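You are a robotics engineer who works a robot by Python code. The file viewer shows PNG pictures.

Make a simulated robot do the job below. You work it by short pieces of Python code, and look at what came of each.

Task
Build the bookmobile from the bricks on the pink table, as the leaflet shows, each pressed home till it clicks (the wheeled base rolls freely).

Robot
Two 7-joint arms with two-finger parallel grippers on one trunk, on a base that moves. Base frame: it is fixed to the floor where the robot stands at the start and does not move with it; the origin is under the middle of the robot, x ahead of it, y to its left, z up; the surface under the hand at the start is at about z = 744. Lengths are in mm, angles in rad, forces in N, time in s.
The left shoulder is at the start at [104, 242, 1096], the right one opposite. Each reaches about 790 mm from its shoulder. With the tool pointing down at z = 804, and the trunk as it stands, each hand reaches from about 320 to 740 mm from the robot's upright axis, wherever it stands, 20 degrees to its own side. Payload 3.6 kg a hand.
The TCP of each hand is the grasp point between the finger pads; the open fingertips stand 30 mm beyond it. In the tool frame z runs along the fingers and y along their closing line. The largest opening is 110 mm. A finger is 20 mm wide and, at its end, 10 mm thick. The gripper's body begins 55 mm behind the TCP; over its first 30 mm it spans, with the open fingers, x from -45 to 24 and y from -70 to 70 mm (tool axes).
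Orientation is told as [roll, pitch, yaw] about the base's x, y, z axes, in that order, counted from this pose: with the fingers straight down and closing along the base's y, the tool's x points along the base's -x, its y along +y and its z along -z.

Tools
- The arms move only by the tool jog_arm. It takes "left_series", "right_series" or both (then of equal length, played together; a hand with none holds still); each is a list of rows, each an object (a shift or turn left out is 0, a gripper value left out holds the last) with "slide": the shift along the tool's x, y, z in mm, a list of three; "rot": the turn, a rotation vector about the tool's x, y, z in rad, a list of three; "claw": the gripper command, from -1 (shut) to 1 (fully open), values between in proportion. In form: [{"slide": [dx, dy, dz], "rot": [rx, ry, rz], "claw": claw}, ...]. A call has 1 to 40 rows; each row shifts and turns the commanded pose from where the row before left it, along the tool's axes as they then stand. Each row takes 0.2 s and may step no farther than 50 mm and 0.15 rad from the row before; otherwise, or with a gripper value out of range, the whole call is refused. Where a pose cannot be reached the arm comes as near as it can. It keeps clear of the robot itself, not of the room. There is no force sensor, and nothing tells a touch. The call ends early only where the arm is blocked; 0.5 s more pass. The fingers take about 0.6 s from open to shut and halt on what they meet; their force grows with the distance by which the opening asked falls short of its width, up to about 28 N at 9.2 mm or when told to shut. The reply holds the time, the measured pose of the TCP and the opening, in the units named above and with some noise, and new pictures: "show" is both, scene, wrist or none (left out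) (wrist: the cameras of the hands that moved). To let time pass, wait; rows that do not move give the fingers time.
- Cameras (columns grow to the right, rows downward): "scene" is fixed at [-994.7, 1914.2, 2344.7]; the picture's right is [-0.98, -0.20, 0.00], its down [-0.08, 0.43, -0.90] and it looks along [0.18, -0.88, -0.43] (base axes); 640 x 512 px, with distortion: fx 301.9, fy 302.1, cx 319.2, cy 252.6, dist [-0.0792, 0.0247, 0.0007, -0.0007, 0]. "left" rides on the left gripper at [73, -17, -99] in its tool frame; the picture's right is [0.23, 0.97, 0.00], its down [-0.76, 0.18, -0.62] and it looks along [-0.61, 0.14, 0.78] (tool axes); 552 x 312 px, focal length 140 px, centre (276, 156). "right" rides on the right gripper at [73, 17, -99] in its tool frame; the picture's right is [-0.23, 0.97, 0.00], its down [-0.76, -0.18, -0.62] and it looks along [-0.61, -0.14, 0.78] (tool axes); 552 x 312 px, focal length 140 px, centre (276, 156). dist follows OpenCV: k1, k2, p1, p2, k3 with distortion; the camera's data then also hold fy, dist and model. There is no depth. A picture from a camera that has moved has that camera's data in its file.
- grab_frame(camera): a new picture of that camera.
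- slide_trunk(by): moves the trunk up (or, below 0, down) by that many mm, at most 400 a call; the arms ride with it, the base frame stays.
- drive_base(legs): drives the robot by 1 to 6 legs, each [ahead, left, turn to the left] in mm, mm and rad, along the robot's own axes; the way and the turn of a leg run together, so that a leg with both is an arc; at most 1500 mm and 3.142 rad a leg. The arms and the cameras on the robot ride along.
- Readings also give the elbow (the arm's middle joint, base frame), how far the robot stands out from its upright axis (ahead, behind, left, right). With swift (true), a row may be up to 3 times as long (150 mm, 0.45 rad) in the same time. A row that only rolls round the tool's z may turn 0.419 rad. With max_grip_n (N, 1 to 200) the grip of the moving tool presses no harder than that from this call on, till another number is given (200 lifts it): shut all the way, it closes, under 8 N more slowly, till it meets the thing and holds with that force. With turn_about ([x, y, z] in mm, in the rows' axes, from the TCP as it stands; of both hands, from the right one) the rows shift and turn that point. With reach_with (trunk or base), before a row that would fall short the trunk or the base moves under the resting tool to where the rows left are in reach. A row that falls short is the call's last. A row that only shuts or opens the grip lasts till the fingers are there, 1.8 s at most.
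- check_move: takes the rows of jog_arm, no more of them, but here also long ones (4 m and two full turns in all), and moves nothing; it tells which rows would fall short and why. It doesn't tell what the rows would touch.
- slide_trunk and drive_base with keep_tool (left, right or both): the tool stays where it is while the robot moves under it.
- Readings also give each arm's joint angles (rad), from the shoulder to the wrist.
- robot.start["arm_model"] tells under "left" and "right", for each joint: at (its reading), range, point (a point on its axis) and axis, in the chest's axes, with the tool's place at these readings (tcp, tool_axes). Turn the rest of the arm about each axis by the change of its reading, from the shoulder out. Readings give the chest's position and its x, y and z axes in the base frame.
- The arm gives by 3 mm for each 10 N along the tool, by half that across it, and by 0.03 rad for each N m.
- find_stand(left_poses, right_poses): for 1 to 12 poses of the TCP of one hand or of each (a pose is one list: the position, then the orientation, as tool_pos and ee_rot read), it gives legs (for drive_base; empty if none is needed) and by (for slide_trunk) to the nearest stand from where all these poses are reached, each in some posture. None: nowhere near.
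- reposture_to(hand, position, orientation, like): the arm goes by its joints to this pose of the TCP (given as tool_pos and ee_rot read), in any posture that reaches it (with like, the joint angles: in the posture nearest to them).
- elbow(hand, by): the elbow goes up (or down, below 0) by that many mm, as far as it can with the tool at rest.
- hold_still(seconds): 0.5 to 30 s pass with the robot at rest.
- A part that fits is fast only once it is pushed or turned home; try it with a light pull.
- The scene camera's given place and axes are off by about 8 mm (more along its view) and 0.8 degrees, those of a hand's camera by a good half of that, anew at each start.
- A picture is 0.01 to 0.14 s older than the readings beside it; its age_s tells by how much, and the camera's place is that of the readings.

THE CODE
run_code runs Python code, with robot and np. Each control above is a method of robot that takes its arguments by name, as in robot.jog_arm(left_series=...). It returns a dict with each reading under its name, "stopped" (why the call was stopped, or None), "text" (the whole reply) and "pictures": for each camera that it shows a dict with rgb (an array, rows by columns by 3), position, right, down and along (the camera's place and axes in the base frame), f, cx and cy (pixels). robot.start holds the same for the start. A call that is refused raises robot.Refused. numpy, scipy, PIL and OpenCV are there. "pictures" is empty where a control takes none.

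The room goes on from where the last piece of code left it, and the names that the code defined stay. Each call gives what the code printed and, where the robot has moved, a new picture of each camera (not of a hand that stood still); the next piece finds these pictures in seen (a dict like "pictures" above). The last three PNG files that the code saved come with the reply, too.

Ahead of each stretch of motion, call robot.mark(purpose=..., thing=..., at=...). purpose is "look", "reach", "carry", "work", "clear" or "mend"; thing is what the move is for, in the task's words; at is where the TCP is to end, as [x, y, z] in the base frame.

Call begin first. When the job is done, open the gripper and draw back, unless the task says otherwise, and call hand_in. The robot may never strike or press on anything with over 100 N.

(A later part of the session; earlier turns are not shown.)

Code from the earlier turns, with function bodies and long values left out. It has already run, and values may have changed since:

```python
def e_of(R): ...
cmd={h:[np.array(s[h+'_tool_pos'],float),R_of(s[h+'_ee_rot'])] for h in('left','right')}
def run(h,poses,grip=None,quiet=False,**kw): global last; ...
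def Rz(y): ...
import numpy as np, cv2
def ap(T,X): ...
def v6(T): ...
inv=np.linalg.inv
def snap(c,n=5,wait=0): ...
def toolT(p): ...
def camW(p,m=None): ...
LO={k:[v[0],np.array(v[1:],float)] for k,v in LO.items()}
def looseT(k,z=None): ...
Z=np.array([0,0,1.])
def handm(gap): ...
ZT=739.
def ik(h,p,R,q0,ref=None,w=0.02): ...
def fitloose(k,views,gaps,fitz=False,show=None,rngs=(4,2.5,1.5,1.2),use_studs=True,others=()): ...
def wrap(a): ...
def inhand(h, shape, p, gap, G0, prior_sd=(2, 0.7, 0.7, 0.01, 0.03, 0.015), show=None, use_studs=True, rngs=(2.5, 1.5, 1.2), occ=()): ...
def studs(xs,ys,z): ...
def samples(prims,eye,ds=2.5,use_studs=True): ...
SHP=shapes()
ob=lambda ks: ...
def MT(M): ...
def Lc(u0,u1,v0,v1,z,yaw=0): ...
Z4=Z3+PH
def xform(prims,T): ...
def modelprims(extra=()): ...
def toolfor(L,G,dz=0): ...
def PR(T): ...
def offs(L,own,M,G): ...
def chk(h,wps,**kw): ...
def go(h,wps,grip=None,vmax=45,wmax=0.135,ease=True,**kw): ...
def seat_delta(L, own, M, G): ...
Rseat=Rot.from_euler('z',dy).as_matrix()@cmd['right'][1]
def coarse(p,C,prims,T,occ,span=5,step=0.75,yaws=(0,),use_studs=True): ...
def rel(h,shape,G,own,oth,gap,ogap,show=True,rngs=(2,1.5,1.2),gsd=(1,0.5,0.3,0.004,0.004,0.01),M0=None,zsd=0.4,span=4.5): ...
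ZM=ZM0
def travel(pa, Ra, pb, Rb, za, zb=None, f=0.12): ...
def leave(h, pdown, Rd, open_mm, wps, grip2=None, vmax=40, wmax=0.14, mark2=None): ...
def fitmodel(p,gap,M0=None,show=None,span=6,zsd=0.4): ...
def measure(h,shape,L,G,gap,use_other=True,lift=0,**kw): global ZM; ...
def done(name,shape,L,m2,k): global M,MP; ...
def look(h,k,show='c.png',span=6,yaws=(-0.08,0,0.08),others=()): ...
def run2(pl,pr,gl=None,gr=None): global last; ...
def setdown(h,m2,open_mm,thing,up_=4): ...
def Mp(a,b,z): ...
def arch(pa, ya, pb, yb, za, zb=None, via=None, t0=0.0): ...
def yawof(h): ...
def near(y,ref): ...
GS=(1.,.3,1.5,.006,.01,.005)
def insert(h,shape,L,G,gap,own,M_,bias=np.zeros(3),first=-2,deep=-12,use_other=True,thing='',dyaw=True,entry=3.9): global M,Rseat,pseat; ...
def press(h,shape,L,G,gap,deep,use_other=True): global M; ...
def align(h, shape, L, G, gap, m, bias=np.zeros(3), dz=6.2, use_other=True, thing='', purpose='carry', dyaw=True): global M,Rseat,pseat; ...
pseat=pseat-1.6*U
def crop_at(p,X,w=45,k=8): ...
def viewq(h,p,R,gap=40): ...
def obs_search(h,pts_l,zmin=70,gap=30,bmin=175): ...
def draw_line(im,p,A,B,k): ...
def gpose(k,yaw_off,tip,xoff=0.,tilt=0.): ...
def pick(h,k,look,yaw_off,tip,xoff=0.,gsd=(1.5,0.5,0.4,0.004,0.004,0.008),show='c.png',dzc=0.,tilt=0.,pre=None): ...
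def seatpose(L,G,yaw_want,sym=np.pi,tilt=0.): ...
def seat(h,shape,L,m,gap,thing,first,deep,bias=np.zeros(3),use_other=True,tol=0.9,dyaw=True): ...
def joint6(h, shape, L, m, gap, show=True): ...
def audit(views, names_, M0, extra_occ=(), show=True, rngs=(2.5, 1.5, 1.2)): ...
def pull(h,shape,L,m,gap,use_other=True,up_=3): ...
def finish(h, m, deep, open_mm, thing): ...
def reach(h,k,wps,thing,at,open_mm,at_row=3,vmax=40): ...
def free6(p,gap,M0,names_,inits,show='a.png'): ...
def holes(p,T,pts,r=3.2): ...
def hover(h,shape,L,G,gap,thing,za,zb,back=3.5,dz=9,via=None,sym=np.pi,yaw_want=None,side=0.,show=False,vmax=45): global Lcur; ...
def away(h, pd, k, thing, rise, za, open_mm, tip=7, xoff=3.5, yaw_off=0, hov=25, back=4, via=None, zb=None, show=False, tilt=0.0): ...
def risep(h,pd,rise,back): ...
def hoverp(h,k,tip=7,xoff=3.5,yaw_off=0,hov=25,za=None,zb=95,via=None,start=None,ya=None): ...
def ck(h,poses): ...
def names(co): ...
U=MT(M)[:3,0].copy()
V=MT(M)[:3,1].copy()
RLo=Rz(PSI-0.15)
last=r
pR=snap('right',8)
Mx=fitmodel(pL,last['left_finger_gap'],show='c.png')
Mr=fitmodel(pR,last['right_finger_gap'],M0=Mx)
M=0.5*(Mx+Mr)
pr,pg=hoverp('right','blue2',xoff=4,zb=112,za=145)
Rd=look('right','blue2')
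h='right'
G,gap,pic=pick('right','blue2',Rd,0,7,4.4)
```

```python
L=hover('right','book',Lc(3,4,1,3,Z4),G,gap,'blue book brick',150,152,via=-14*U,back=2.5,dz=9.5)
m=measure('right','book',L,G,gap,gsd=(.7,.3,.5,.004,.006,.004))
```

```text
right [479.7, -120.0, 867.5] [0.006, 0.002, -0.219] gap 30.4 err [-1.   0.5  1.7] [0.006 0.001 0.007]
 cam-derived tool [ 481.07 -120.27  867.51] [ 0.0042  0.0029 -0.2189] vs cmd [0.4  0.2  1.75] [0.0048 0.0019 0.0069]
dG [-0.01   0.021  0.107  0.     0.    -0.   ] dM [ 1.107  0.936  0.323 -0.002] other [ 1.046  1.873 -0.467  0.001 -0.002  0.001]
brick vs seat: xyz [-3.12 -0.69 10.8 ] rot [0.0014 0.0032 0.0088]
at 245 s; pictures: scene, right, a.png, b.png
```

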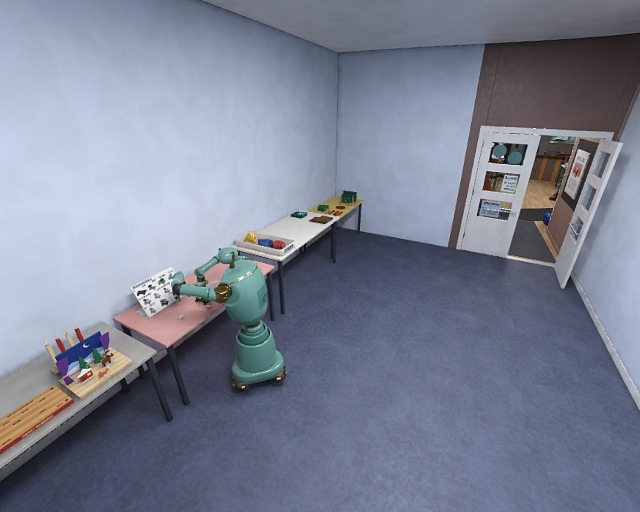

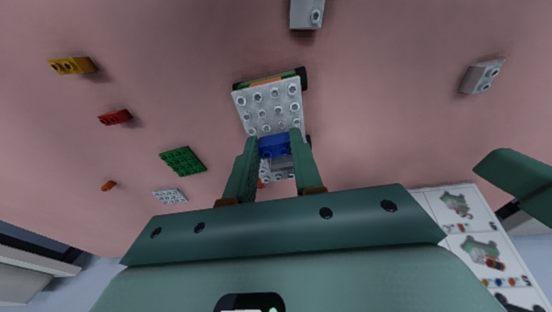

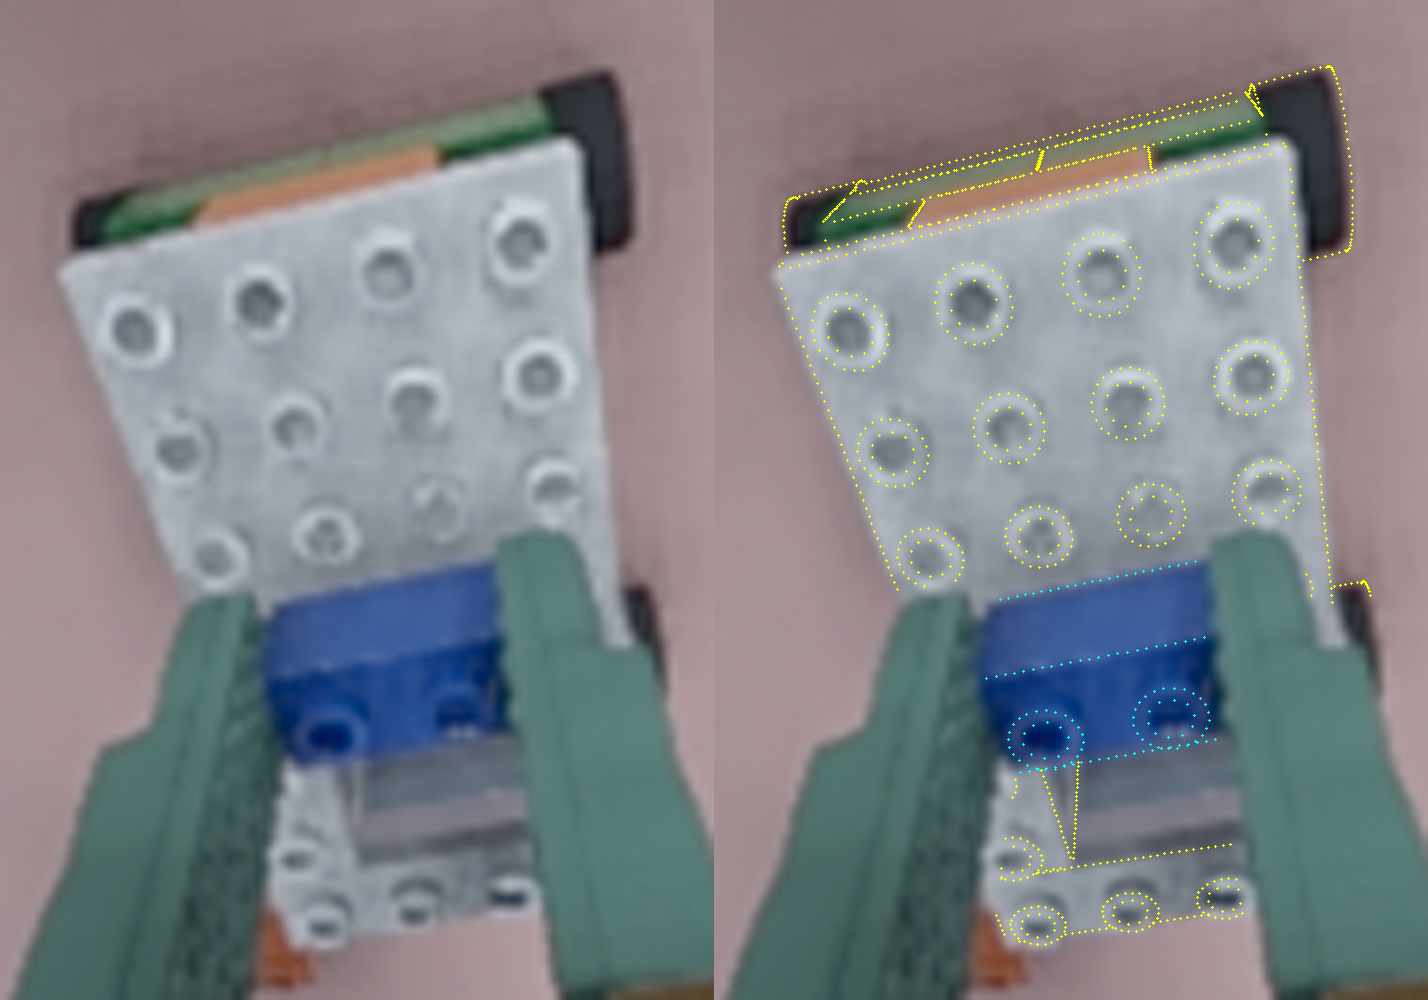

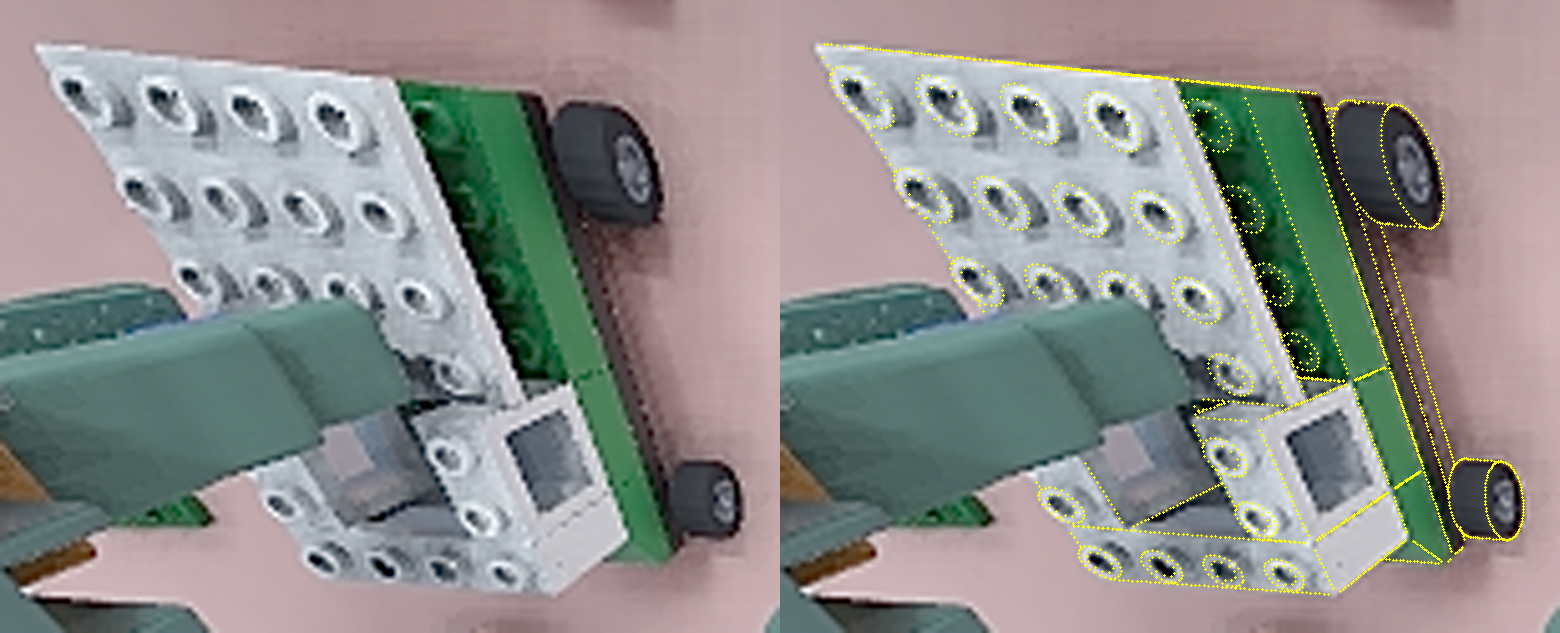

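```python
cmd['right'][0][2]+=1.5
m,m2,ok=seat('right','book',L,m,gap,'blue book brick',0,-7,bias=0.35*U)
```

```text
cam-derived tool [ 485.43 -121.03  862.99] [ 0.003   0.0049 -0.229 ] vs cmd [ 1.21 -0.48 -0.27] [0.004  0.0041 0.0055]
dG [-0.05  -0.001 -0.025  0.     0.     0.   ] dM [ 0.332 -0.48   0.231 -0.001] other [ 1.379  1.516 -0.383  0.002 -0.002 -0.001]
brick vs seat: xyz [ 0.84 -0.15  6.39] rot [ 0.      0.0053 -0.0004]
 cam-derived tool [ 483.26 -121.07  861.1 ] [ 0.0042 -0.001  -0.228 ] vs cmd [-0.34 -0.82  4.24] [ 0.0039 -0.002   0.0066]
dG [-0.192 -0.003  0.302  0.     0.001 -0.   ] dM [-0.983 -0.192  0.337  0.   ] other [ 0.359  1.268 -0.302  0.002 -0.002 -0.001]
brick vs seat: xyz [ 0.06 -0.22  4.12] rot [ 0.001  -0.      0.0006]
force 14.1
NOT ENTERED
at 247 s; pictures: scene, right, a.png, b.png
```

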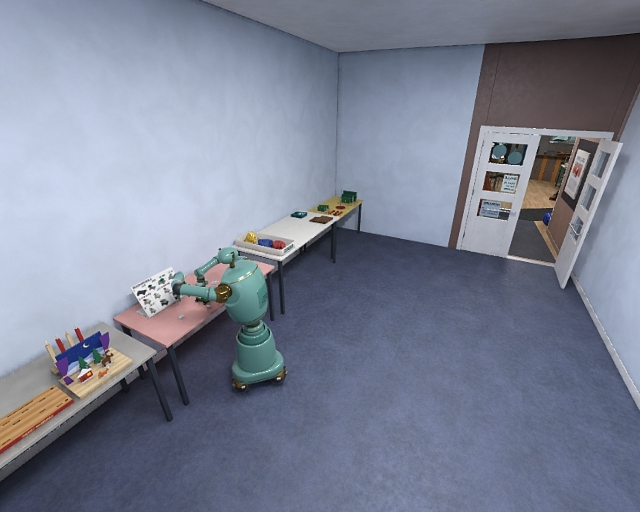

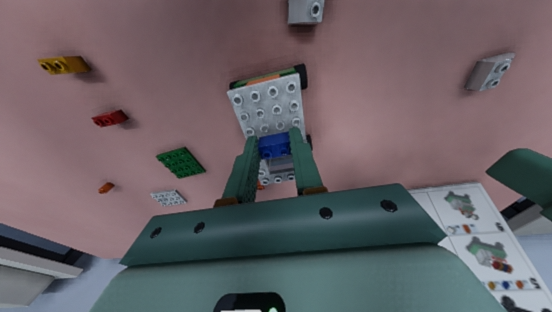

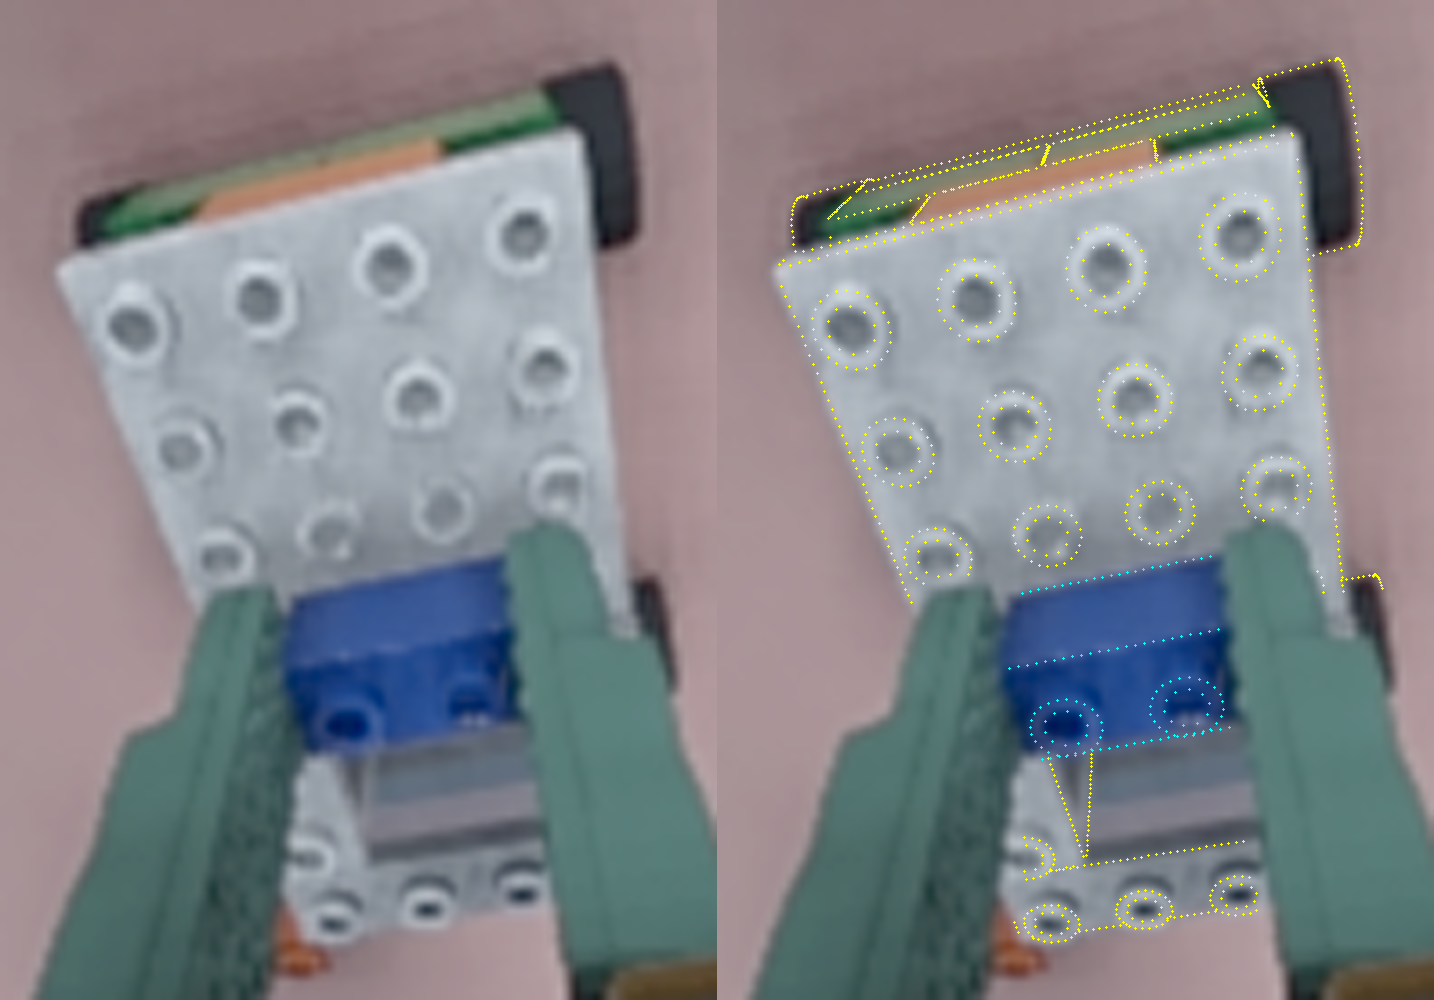

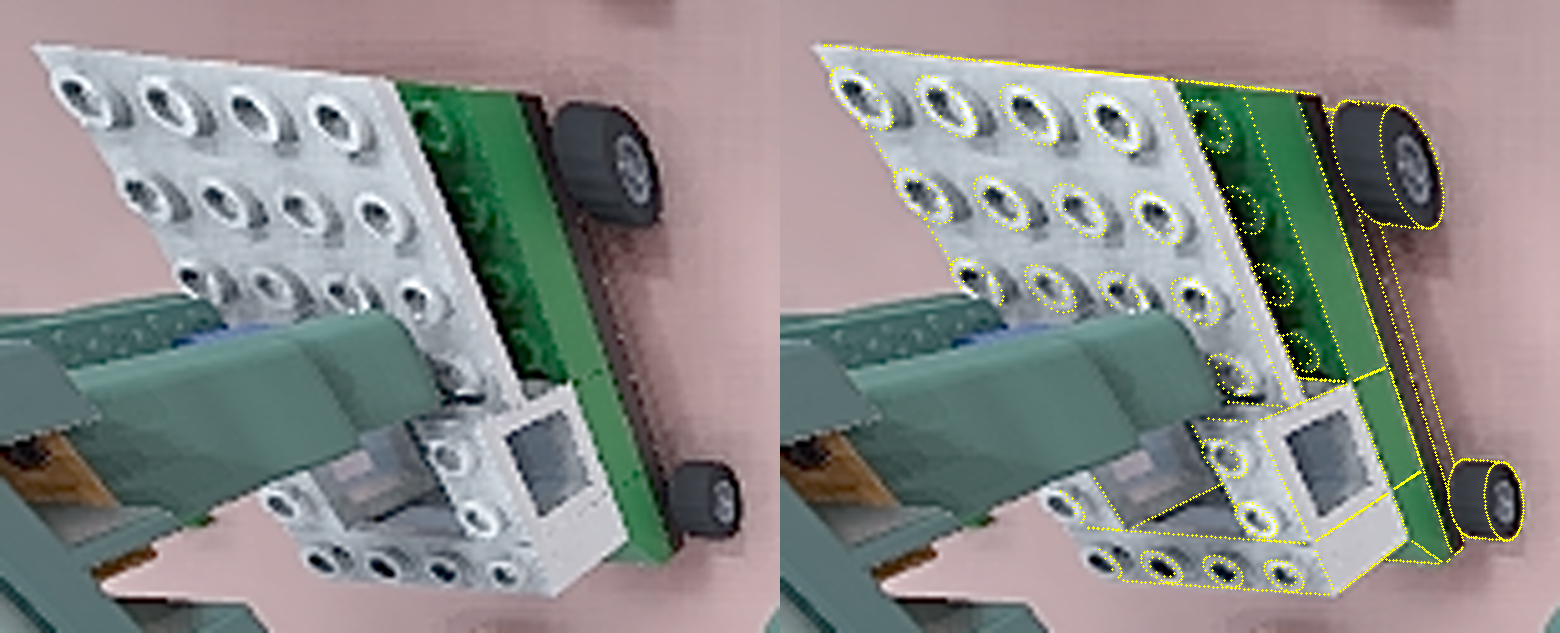

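```python
def fine(h,shape,L,G,gap,m,want,thing,dz=5.6,purpose='mend'):
    # hover just above the stud tops at the wanted offset
    global M,pseat,Rseat
    Um=MT(M)[:3,0];Vm=MT(M)[:3,1]
    d,dy=seat_delta(L,m['own'],m['M'],m['G'])
    e=toolT(m['own'])[2,3]-cmd[h][0][2]
    loaded=e>1.5
    pseat=cmd[h][0]+d+want[0]*Um+want[1]*Vm+(e*Z if loaded else 0);Rseat=cmd[h][1]
    robot.mark(purpose=purpose,thing=thing,at=(pseat+dz*Z).tolist())
    poses=([(np.r_[cmd[h][0][:2],pseat[2]+dz+0.6],Rseat)] if loaded else [])+[(pseat+dz*Z,Rseat)]
    run(h,poses,quiet=True);M=m['M'].copy()
    m=measure(h,shape,L,G,gap,True,gsd=(.3,.2,.3,.004,.004,.004));M=m['M'];return m
print(v6(G),v6(m['G0']) if 'G0' in m else None)
G=m['G0']
m['G']=G;offs(L,m['own'],m['M'],G)
m=fine(h,'book',L,G,gap,m,(0.45,0.25),'blue book brick')
```

```text
[-4.7511 -0.5247 37.6648  0.001   3.1415  0.0043] [-4.8067 -0.5073 37.747  -0.001  -3.1412 -0.0047]
brick vs seat: xyz [-0.13 -0.22  4.42] rot [ 0.0013 -0.0006  0.0004]
 cam-derived tool [ 485.19 -118.41  862.56] [ 0.004   0.0051 -0.2272] vs cmd [0.92 1.52 0.28] [0.005  0.004  0.0074]
dG [-0.024  0.006  0.012  0.     0.    -0.   ] dM [0.937 2.11  0.408 0.001] other [ 1.538  3.207 -0.33   0.002 -0.001  0.001]
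brick vs seat: xyz [0.51 0.55 5.77] rot [0.0009 0.0056 0.0001]
at 247 s; pictures: scene, a.png, b.png
```

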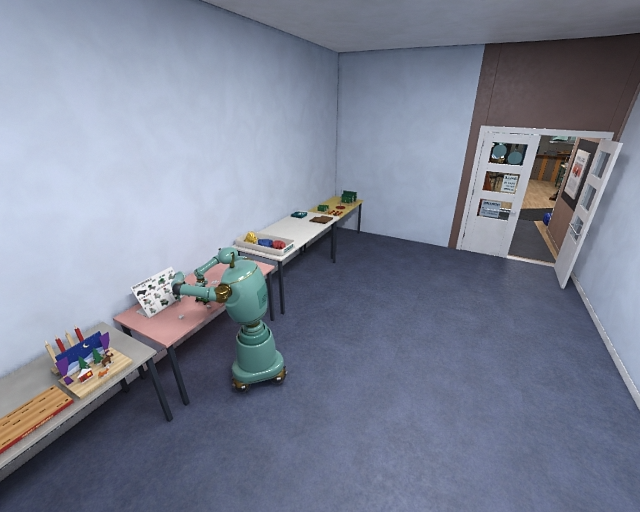

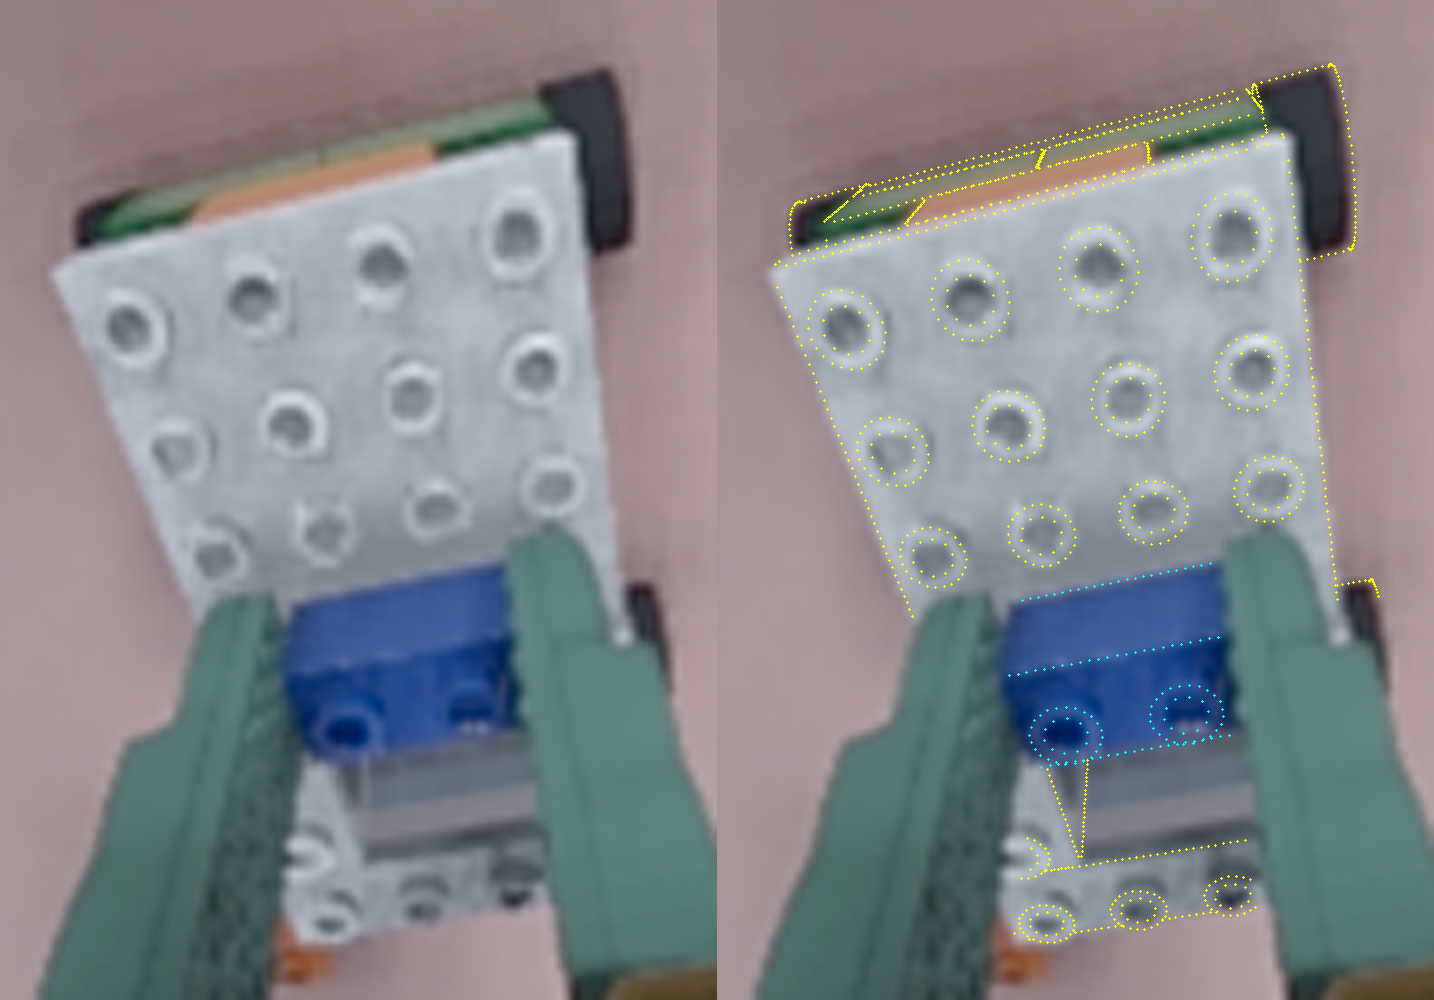

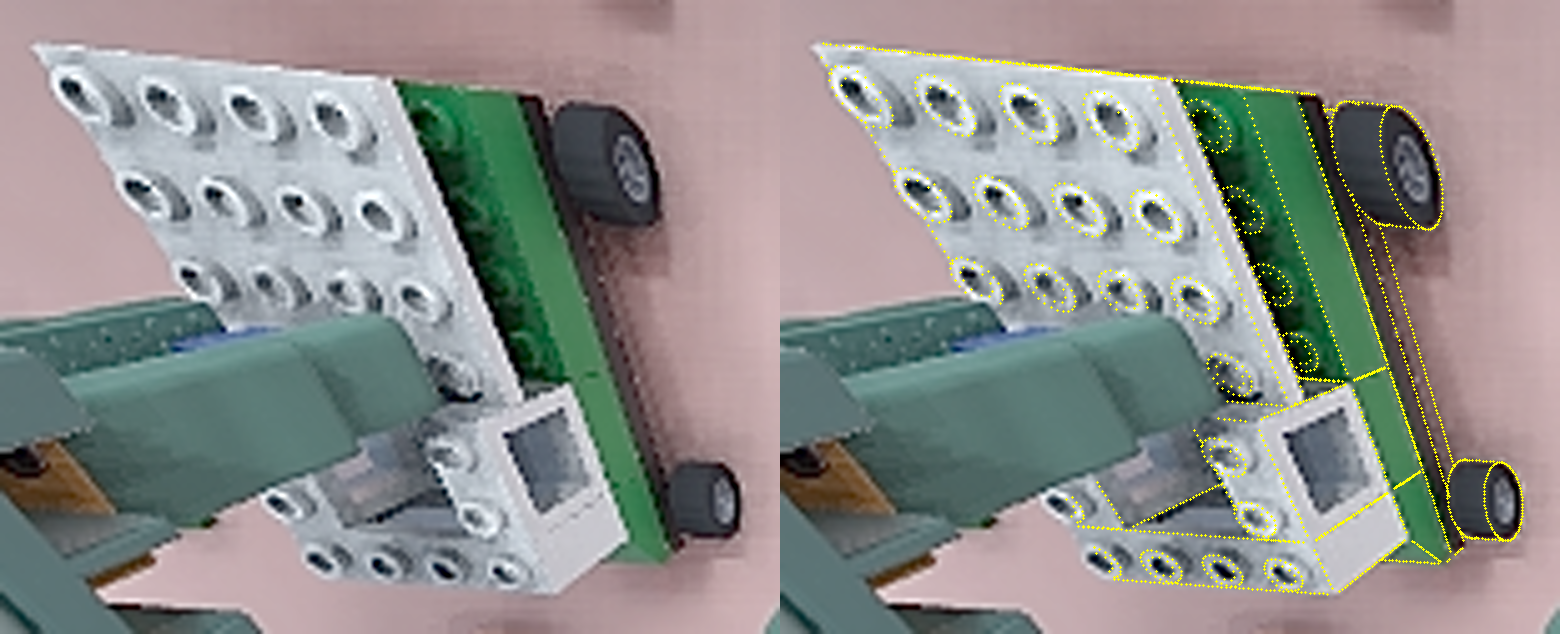

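```python
def sink(h,shape,L,G,gap,m,want,thing,first,deep,entry=3.7,up_=3,gain=1.0):
    global M,pseat,Rseat
    Um=MT(M)[:3,0];Vm=MT(M)[:3,1]
    d,dy=seat_delta(L,m['own'],m['M'],m['G']);c=d+want[0]*Um+want[1]*Vm;c[:2]*=gain
    pseat=cmd[h][0]+c;Rseat=cmd[h][1];z0=-d[2]
    robot.mark(purpose='work',thing=thing,at=pseat.tolist())
    zs=([6.0] if z0>6.8 else [])+[min(z0-0.3,5.2),3.5,1.5]+([first] if first<1.5 else [])
    run(h,[(pseat+z*Z,Rseat) for z in zs],quiet=True);M=m['M'].copy()
    m=measure(h,shape,L,G,gap,True,gsd=GS,rngs=(3,2,1.5,1.2),show=True);m['G0']=G
    print('force',round(m['force'],1));M=m['M']
    if m['v'][2]>entry or np.abs(m['v'][:2]).max()>1.3: print('NOT ENTERED');return m,None,False
    m=press(h,shape,L,G,gap,deep)
    if m['v'][2]>=0.9: print('NOT HOME');return m,None,False
    m2,ok=pull(h,shape,L,m,gap,up_=up_);return m,m2,ok
m,m2,ok=sink(h,'book',L,G,gap,m,(0.55,0.3),'blue book brick',0.5,-7)
```

```text
cam-derived tool [ 484.27 -120.06  859.3 ] [ 0.0054  0.0015 -0.2273] vs cmd [0.01 0.12 2.29] [0.0056 0.0002 0.0072]
dG [-0.162  0.007  0.193  0.     0.001 -0.   ] dM [-0.998 -1.283  0.36  -0.001] other [ 0.946  1.954 -0.378  0.001 -0.002  0.001]
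brick vs seat: xyz [0.93 0.25 2.39] rot [0.002  0.0025 0.0008]
force 7.6
 cam-derived tool [ 484.49 -120.22  856.3 ] [ 0.0063  0.0027 -0.2298] vs cmd [ 0.23 -0.04  6.79] [0.0067 0.0012 0.0047]
dG [ 0.141  0.006 -0.578 -0.     0.001  0.   ] dM [ 0.166 -0.025  0.024  0.   ] other [ 1.08   1.884 -0.721  0.001 -0.001  0.   ]
brick vs seat: xyz [0.66 0.16 0.49] rot [ 0.0034  0.0043 -0.0021]
force 22.6
 cam-derived tool [ 486.33 -120.62  859.2 ] [ 0.0046  0.0031 -0.2291] vs cmd [ 2.07 -0.44 -0.31] [0.0052 0.002  0.0054]
dG [ 0.149 -0.    -0.565 -0.     0.001  0.   ] dM [ 1.804 -0.493  0.72  -0.   ] other [ 2.712  1.679 -0.041  0.001 -0.003 -0.   ]
brick vs seat: xyz [0.66 0.19 0.58] rot [ 0.0017  0.0044 -0.0009]
model [ 0.012 -0.22   0.111 -0.009 -0.002 -0.001] joint [ 0.011  0.003  1.747  0.001  0.004 -0.   ] other [ 2.689  1.499  0.089 -0.008 -0.004 -0.001]
pull: hand rose by 2.9 model by 2.8 CHECK
at 250 s; pictures: scene, right, a.png, b.png
```

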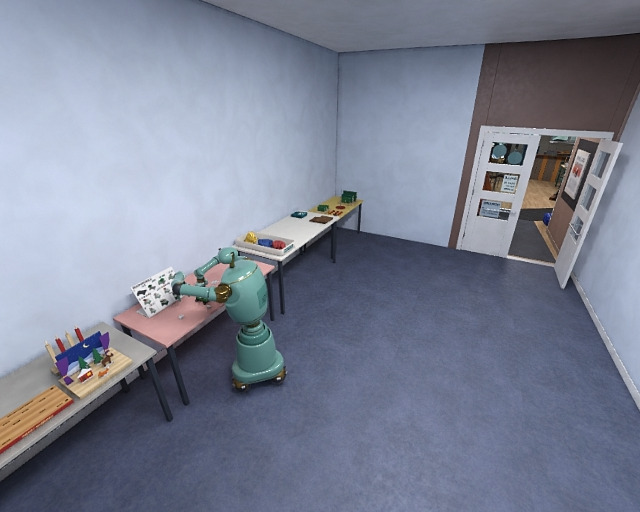

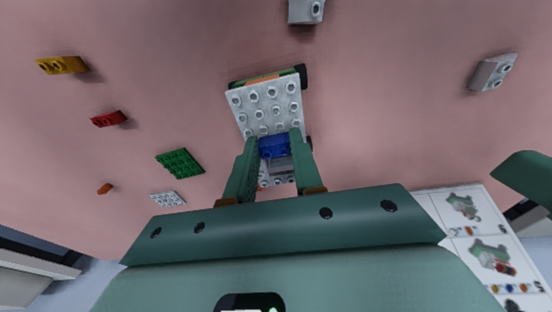

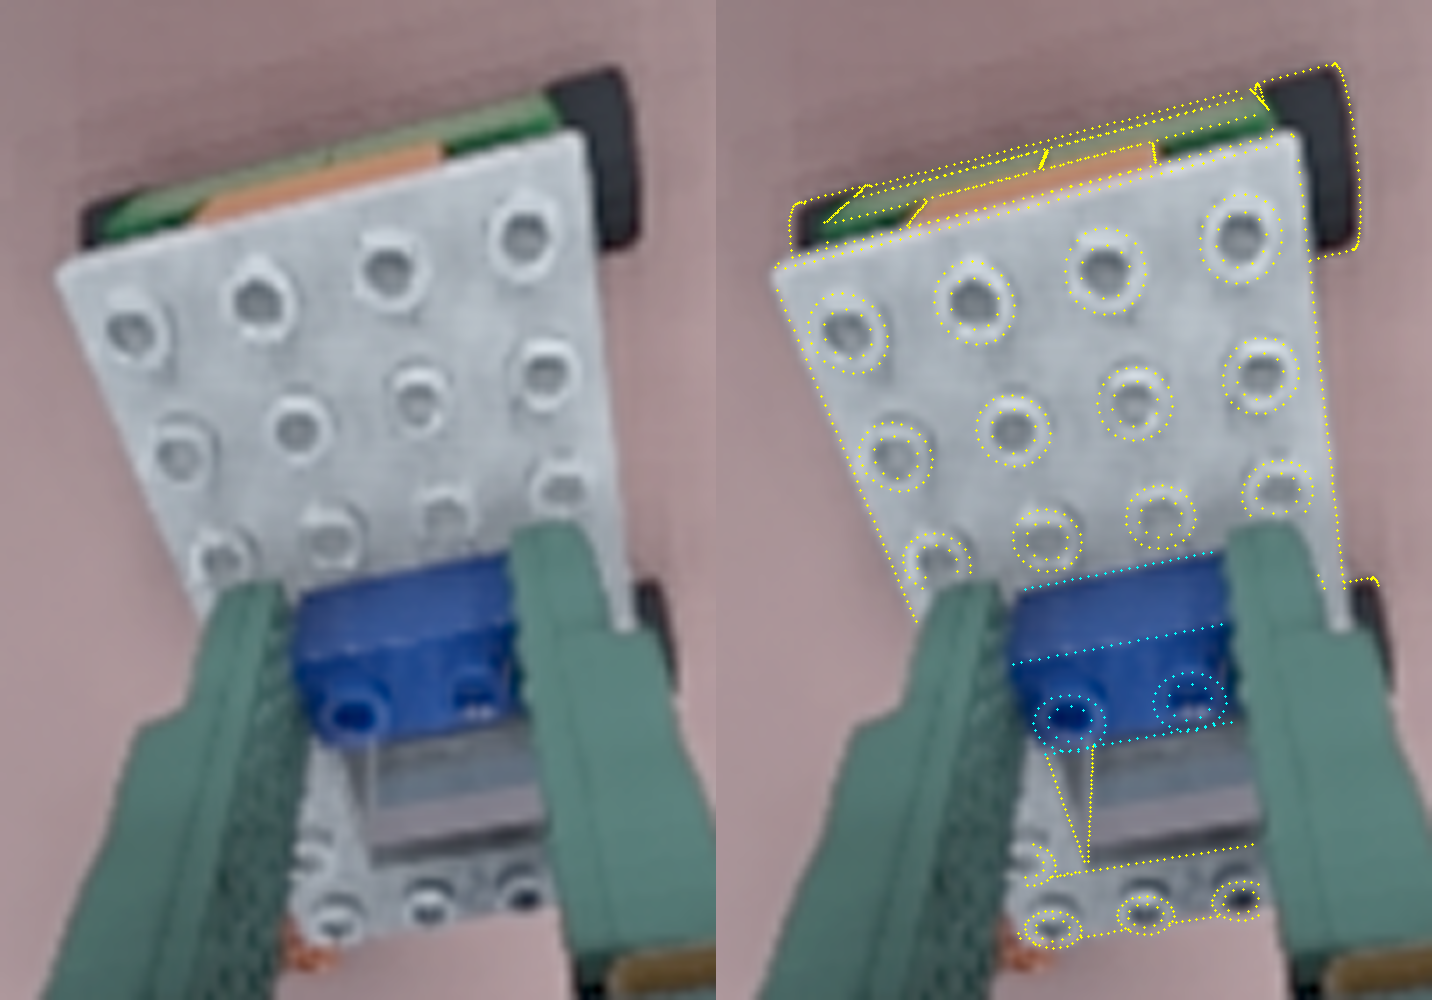

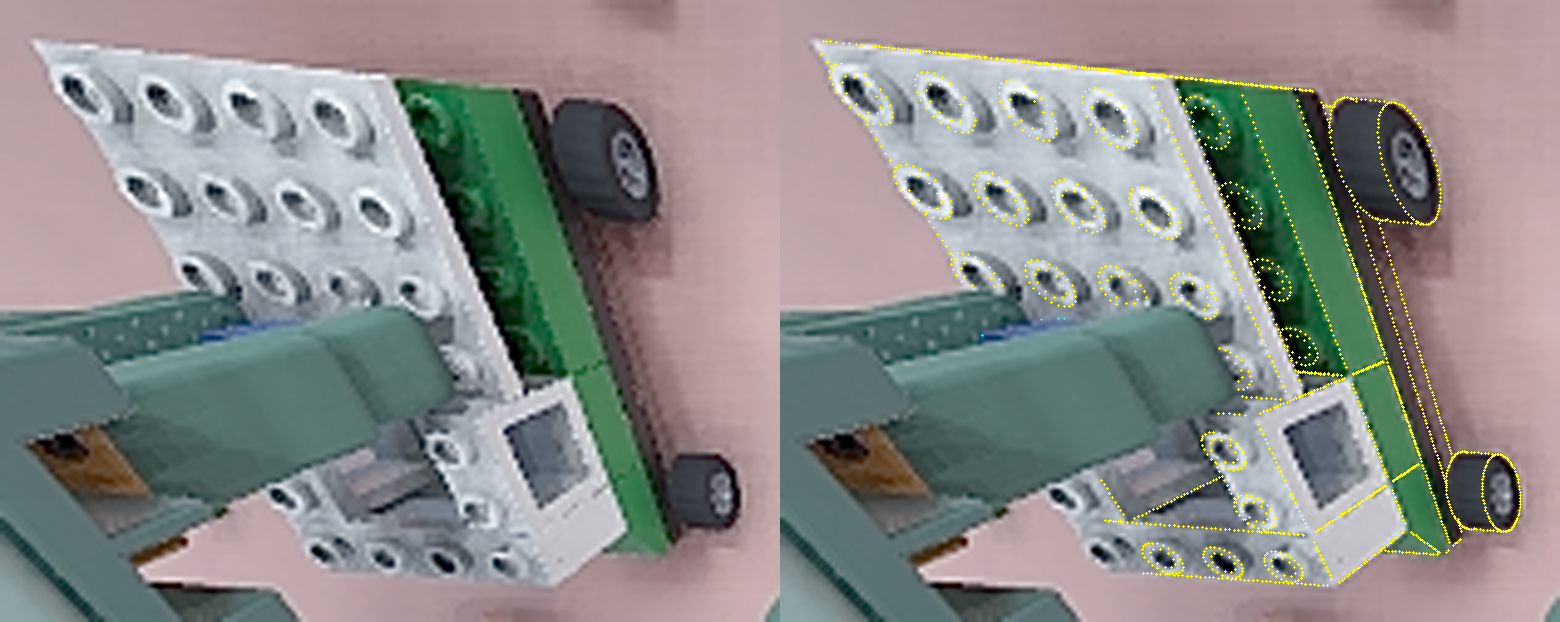

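```python
pd=finish('right',m,-8,44,'blue book brick')
done('B3','book',L,m2,'blue2')
away('right',pd,'or2','orange book brick',36,152,50,xoff=4.3,zb=135,back=2,via=-12*V,show=True)
away('right',pd,'or2','orange book brick',36,152,50,xoff=4.3,zb=135,back=2,via=-12*V)
Rd=look('right','or2');print(LO['or2'])
pL=snap('left',8,0.2)
Mx=fitmodel(pL,last['left_finger_gap'])
x=audit([(pL,last['left_finger_gap'])],['B3','P1'],Mx,extra_occ=[(handm(50),toolT(Rd))])
```

```text
[-14.7   0.5 119.7] -0.23
[-16.    0.5 132.3] -0.23
[-16.    0.5 150.3] -0.23
[ -5.4  -8.1 154.3] -0.23
[ 18.3 -26.  152.8] -0.23
[ 48.1 -44.4 147.2] -0.22
[ 79.7 -59.5 141.3] -0.22
[112.6 -70.5 134.5] -0.21
[127.6 -73.8 106.7] -0.21
[127.6 -73.8  76.5] -0.21
[127.6 -73.8  62.3] -0.21
right [605.4, -223.8, 803.7] [0.005, 0.008, -0.203] gap 50.3 err [-0.   0.7 -0.4] [0.007 0.007 0.004]
 cam-derived tool [ 606.1  -223.86  803.75] [ 0.0046  0.0065 -0.2041] vs cmd [ 0.66  0.63 -0.31] [0.0059 0.0055 0.0024]
fit [611.32, -225.266, -0.194, 742.06] 
 sd [0.267, 0.289, 0.028, 0.01] 
 n,med [(121, 0.31)]
['book', array([ 611.3204, -225.2657,   -0.1935])]
model [ 495.626 -125.773  742.567   -0.226]
P1 [-0.083 -0.04  -0.149 -0.002 -0.001 -0.001]
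B3 [0.13  0.012 0.129 0.001 0.008 0.001]
at 255 s; pictures: scene, right, c.png, a.png
```

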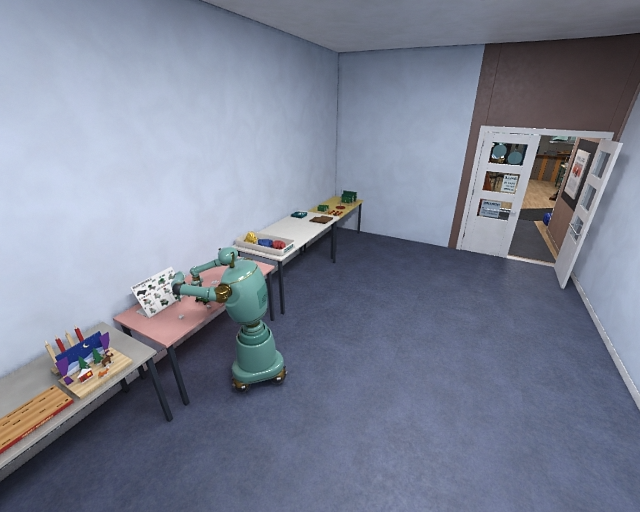

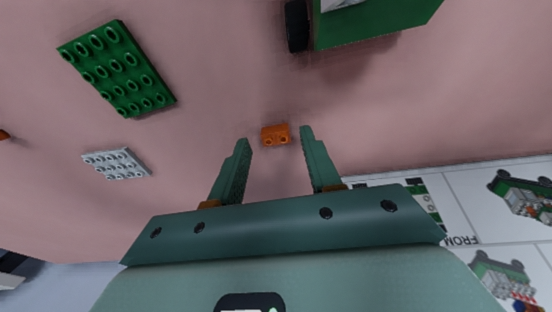

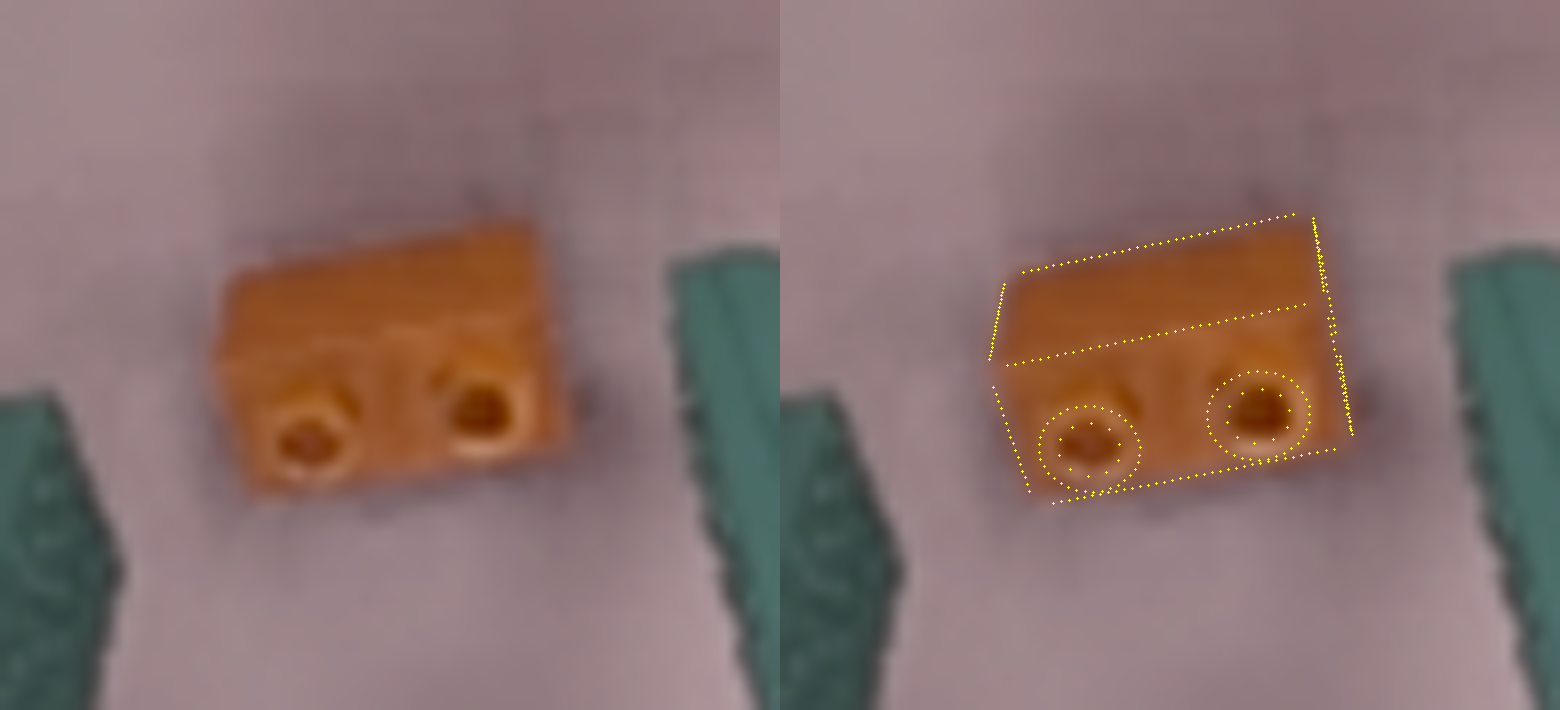

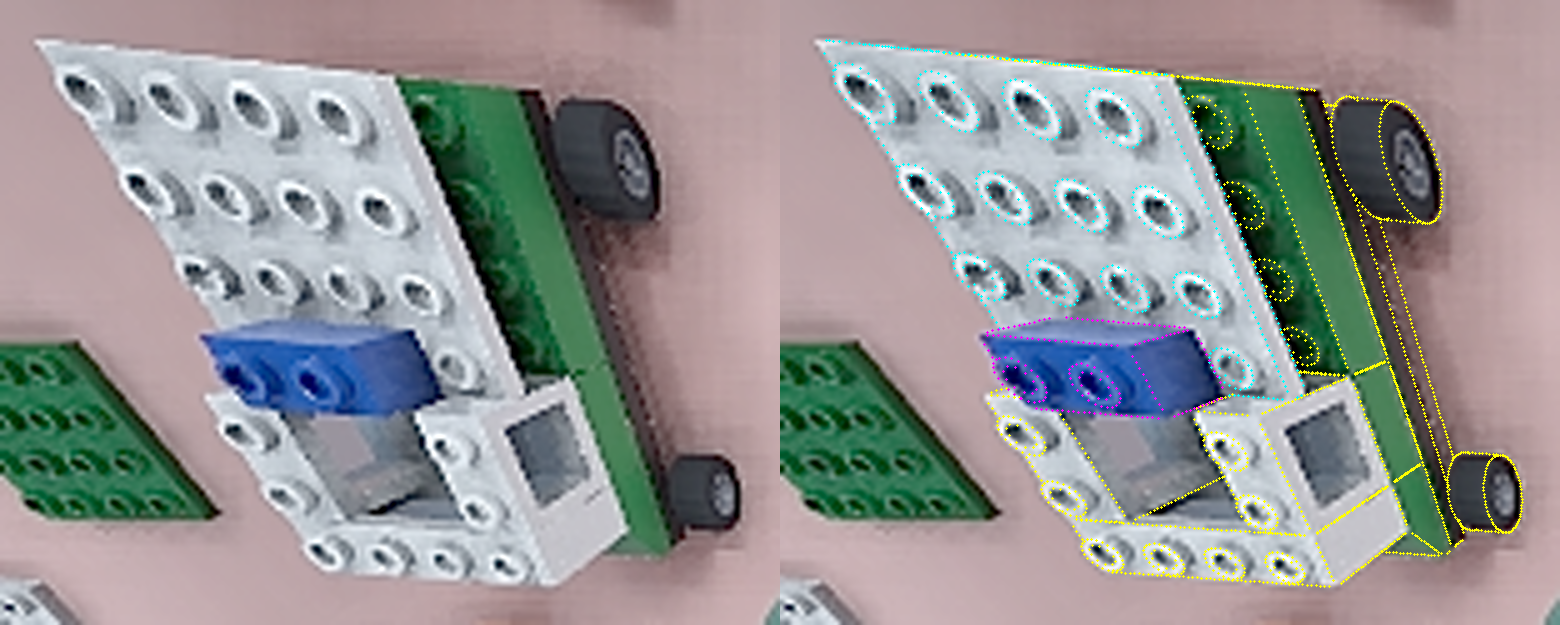

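```python
G,gap,pic=pick('right','or2',Rd,0,7,4.3)
print(gap,v6(G))
hover('right','book',Lc(2,3,1,3,Z4),G,gap,'orange book brick',150,160,via=-18*U-22*V,back=3,show=True)
```

```text
right [607.4, -224.1, 777.2] [0.006, 0.004, -0.187] gap 31.3 err [ 0.8  0.8 -1.9] [0.007 0.003 0.007]
 cam-derived tool [ 607.43 -223.79  779.19] [ 0.008   0.0024 -0.189 ] vs cmd [0.82 1.12 0.14] [0.0083 0.0008 0.0045]
fit [-0.803, -0.142, -0.031, -0.0, 0.0, 0.001] 
 sd [0.336, 0.449, 0.387, 0.004, 0.004, 0.008] 
 n,med [(86, 0.44)]
in hand [-5.05 -0.69 37.09]
31.3 [-5.045  -0.6902 37.0875 -0.001   3.1408  0.0059]
[128.8 -73.9  54.1] -0.19
[128.8 -73.9  90. ] -0.19
[128.8 -73.9 132.1] -0.19
[ 95.8 -73.6 150.9] -0.2
[ 54.3 -67.2 153.5] -0.21
[ 16.  -50.4 156.4] -0.21
[-11.4 -27.7 159. ] -0.22
[-16.2 -22.1 159.6] -0.22
[-25.4  -9.9 156.4] -0.22
[-32.    0.7 146.7] -0.23
[-32.    0.7 130.3] -0.23
[-32.    0.7 122.9] -0.23
at 258 s; pictures: scene, right, c.png
```

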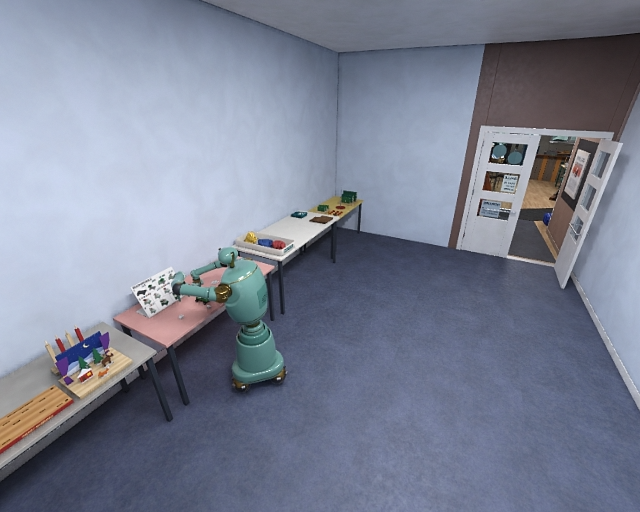

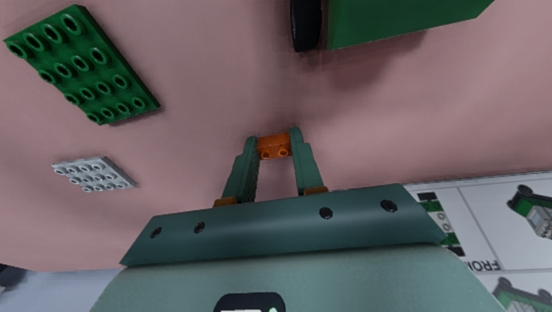

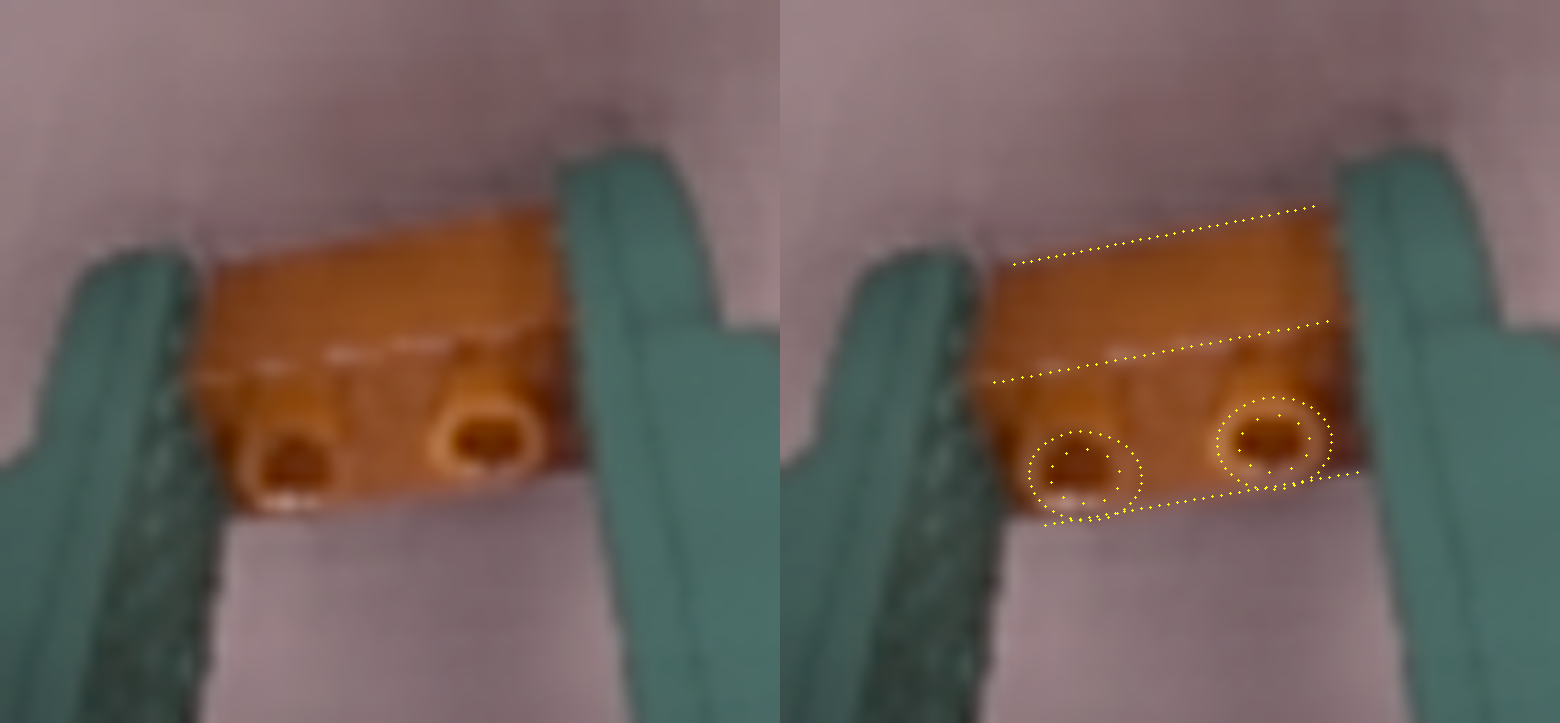

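```python
G[1,3]=-0.55
L=hover('right','book',Lc(2,3,1,3,Z4),G,gap,'orange book brick',150,162,via=-18*U-22*V,back=3.5,dz=9.5)
m=measure('right','book',L,G,gap,gsd=(.7,.2,.5,.004,.006,.004))
```

```text
right [466.4, -116.8, 864.8] [0.005, 0.005, -0.218] gap 31.3 err [ 0.2 -0.9 -0.4] [0.006 0.004 0.009]
 cam-derived tool [ 466.87 -116.62  865.23] [ 0.006   0.0051 -0.2169] vs cmd [ 0.67 -0.68  0.04] [0.007  0.0036 0.0101]
dG [-0.097 -0.034 -0.107 -0.     0.     0.   ] dM [-0.527 -0.072  0.382  0.002] other [ 1.586  1.659 -0.596  0.001 -0.003  0.002]
brick vs seat: xyz [-2.29 -0.03  9.24] rot [0.0026 0.0048 0.0078]
at 260 s; pictures: scene, right, a.png, b.png
```

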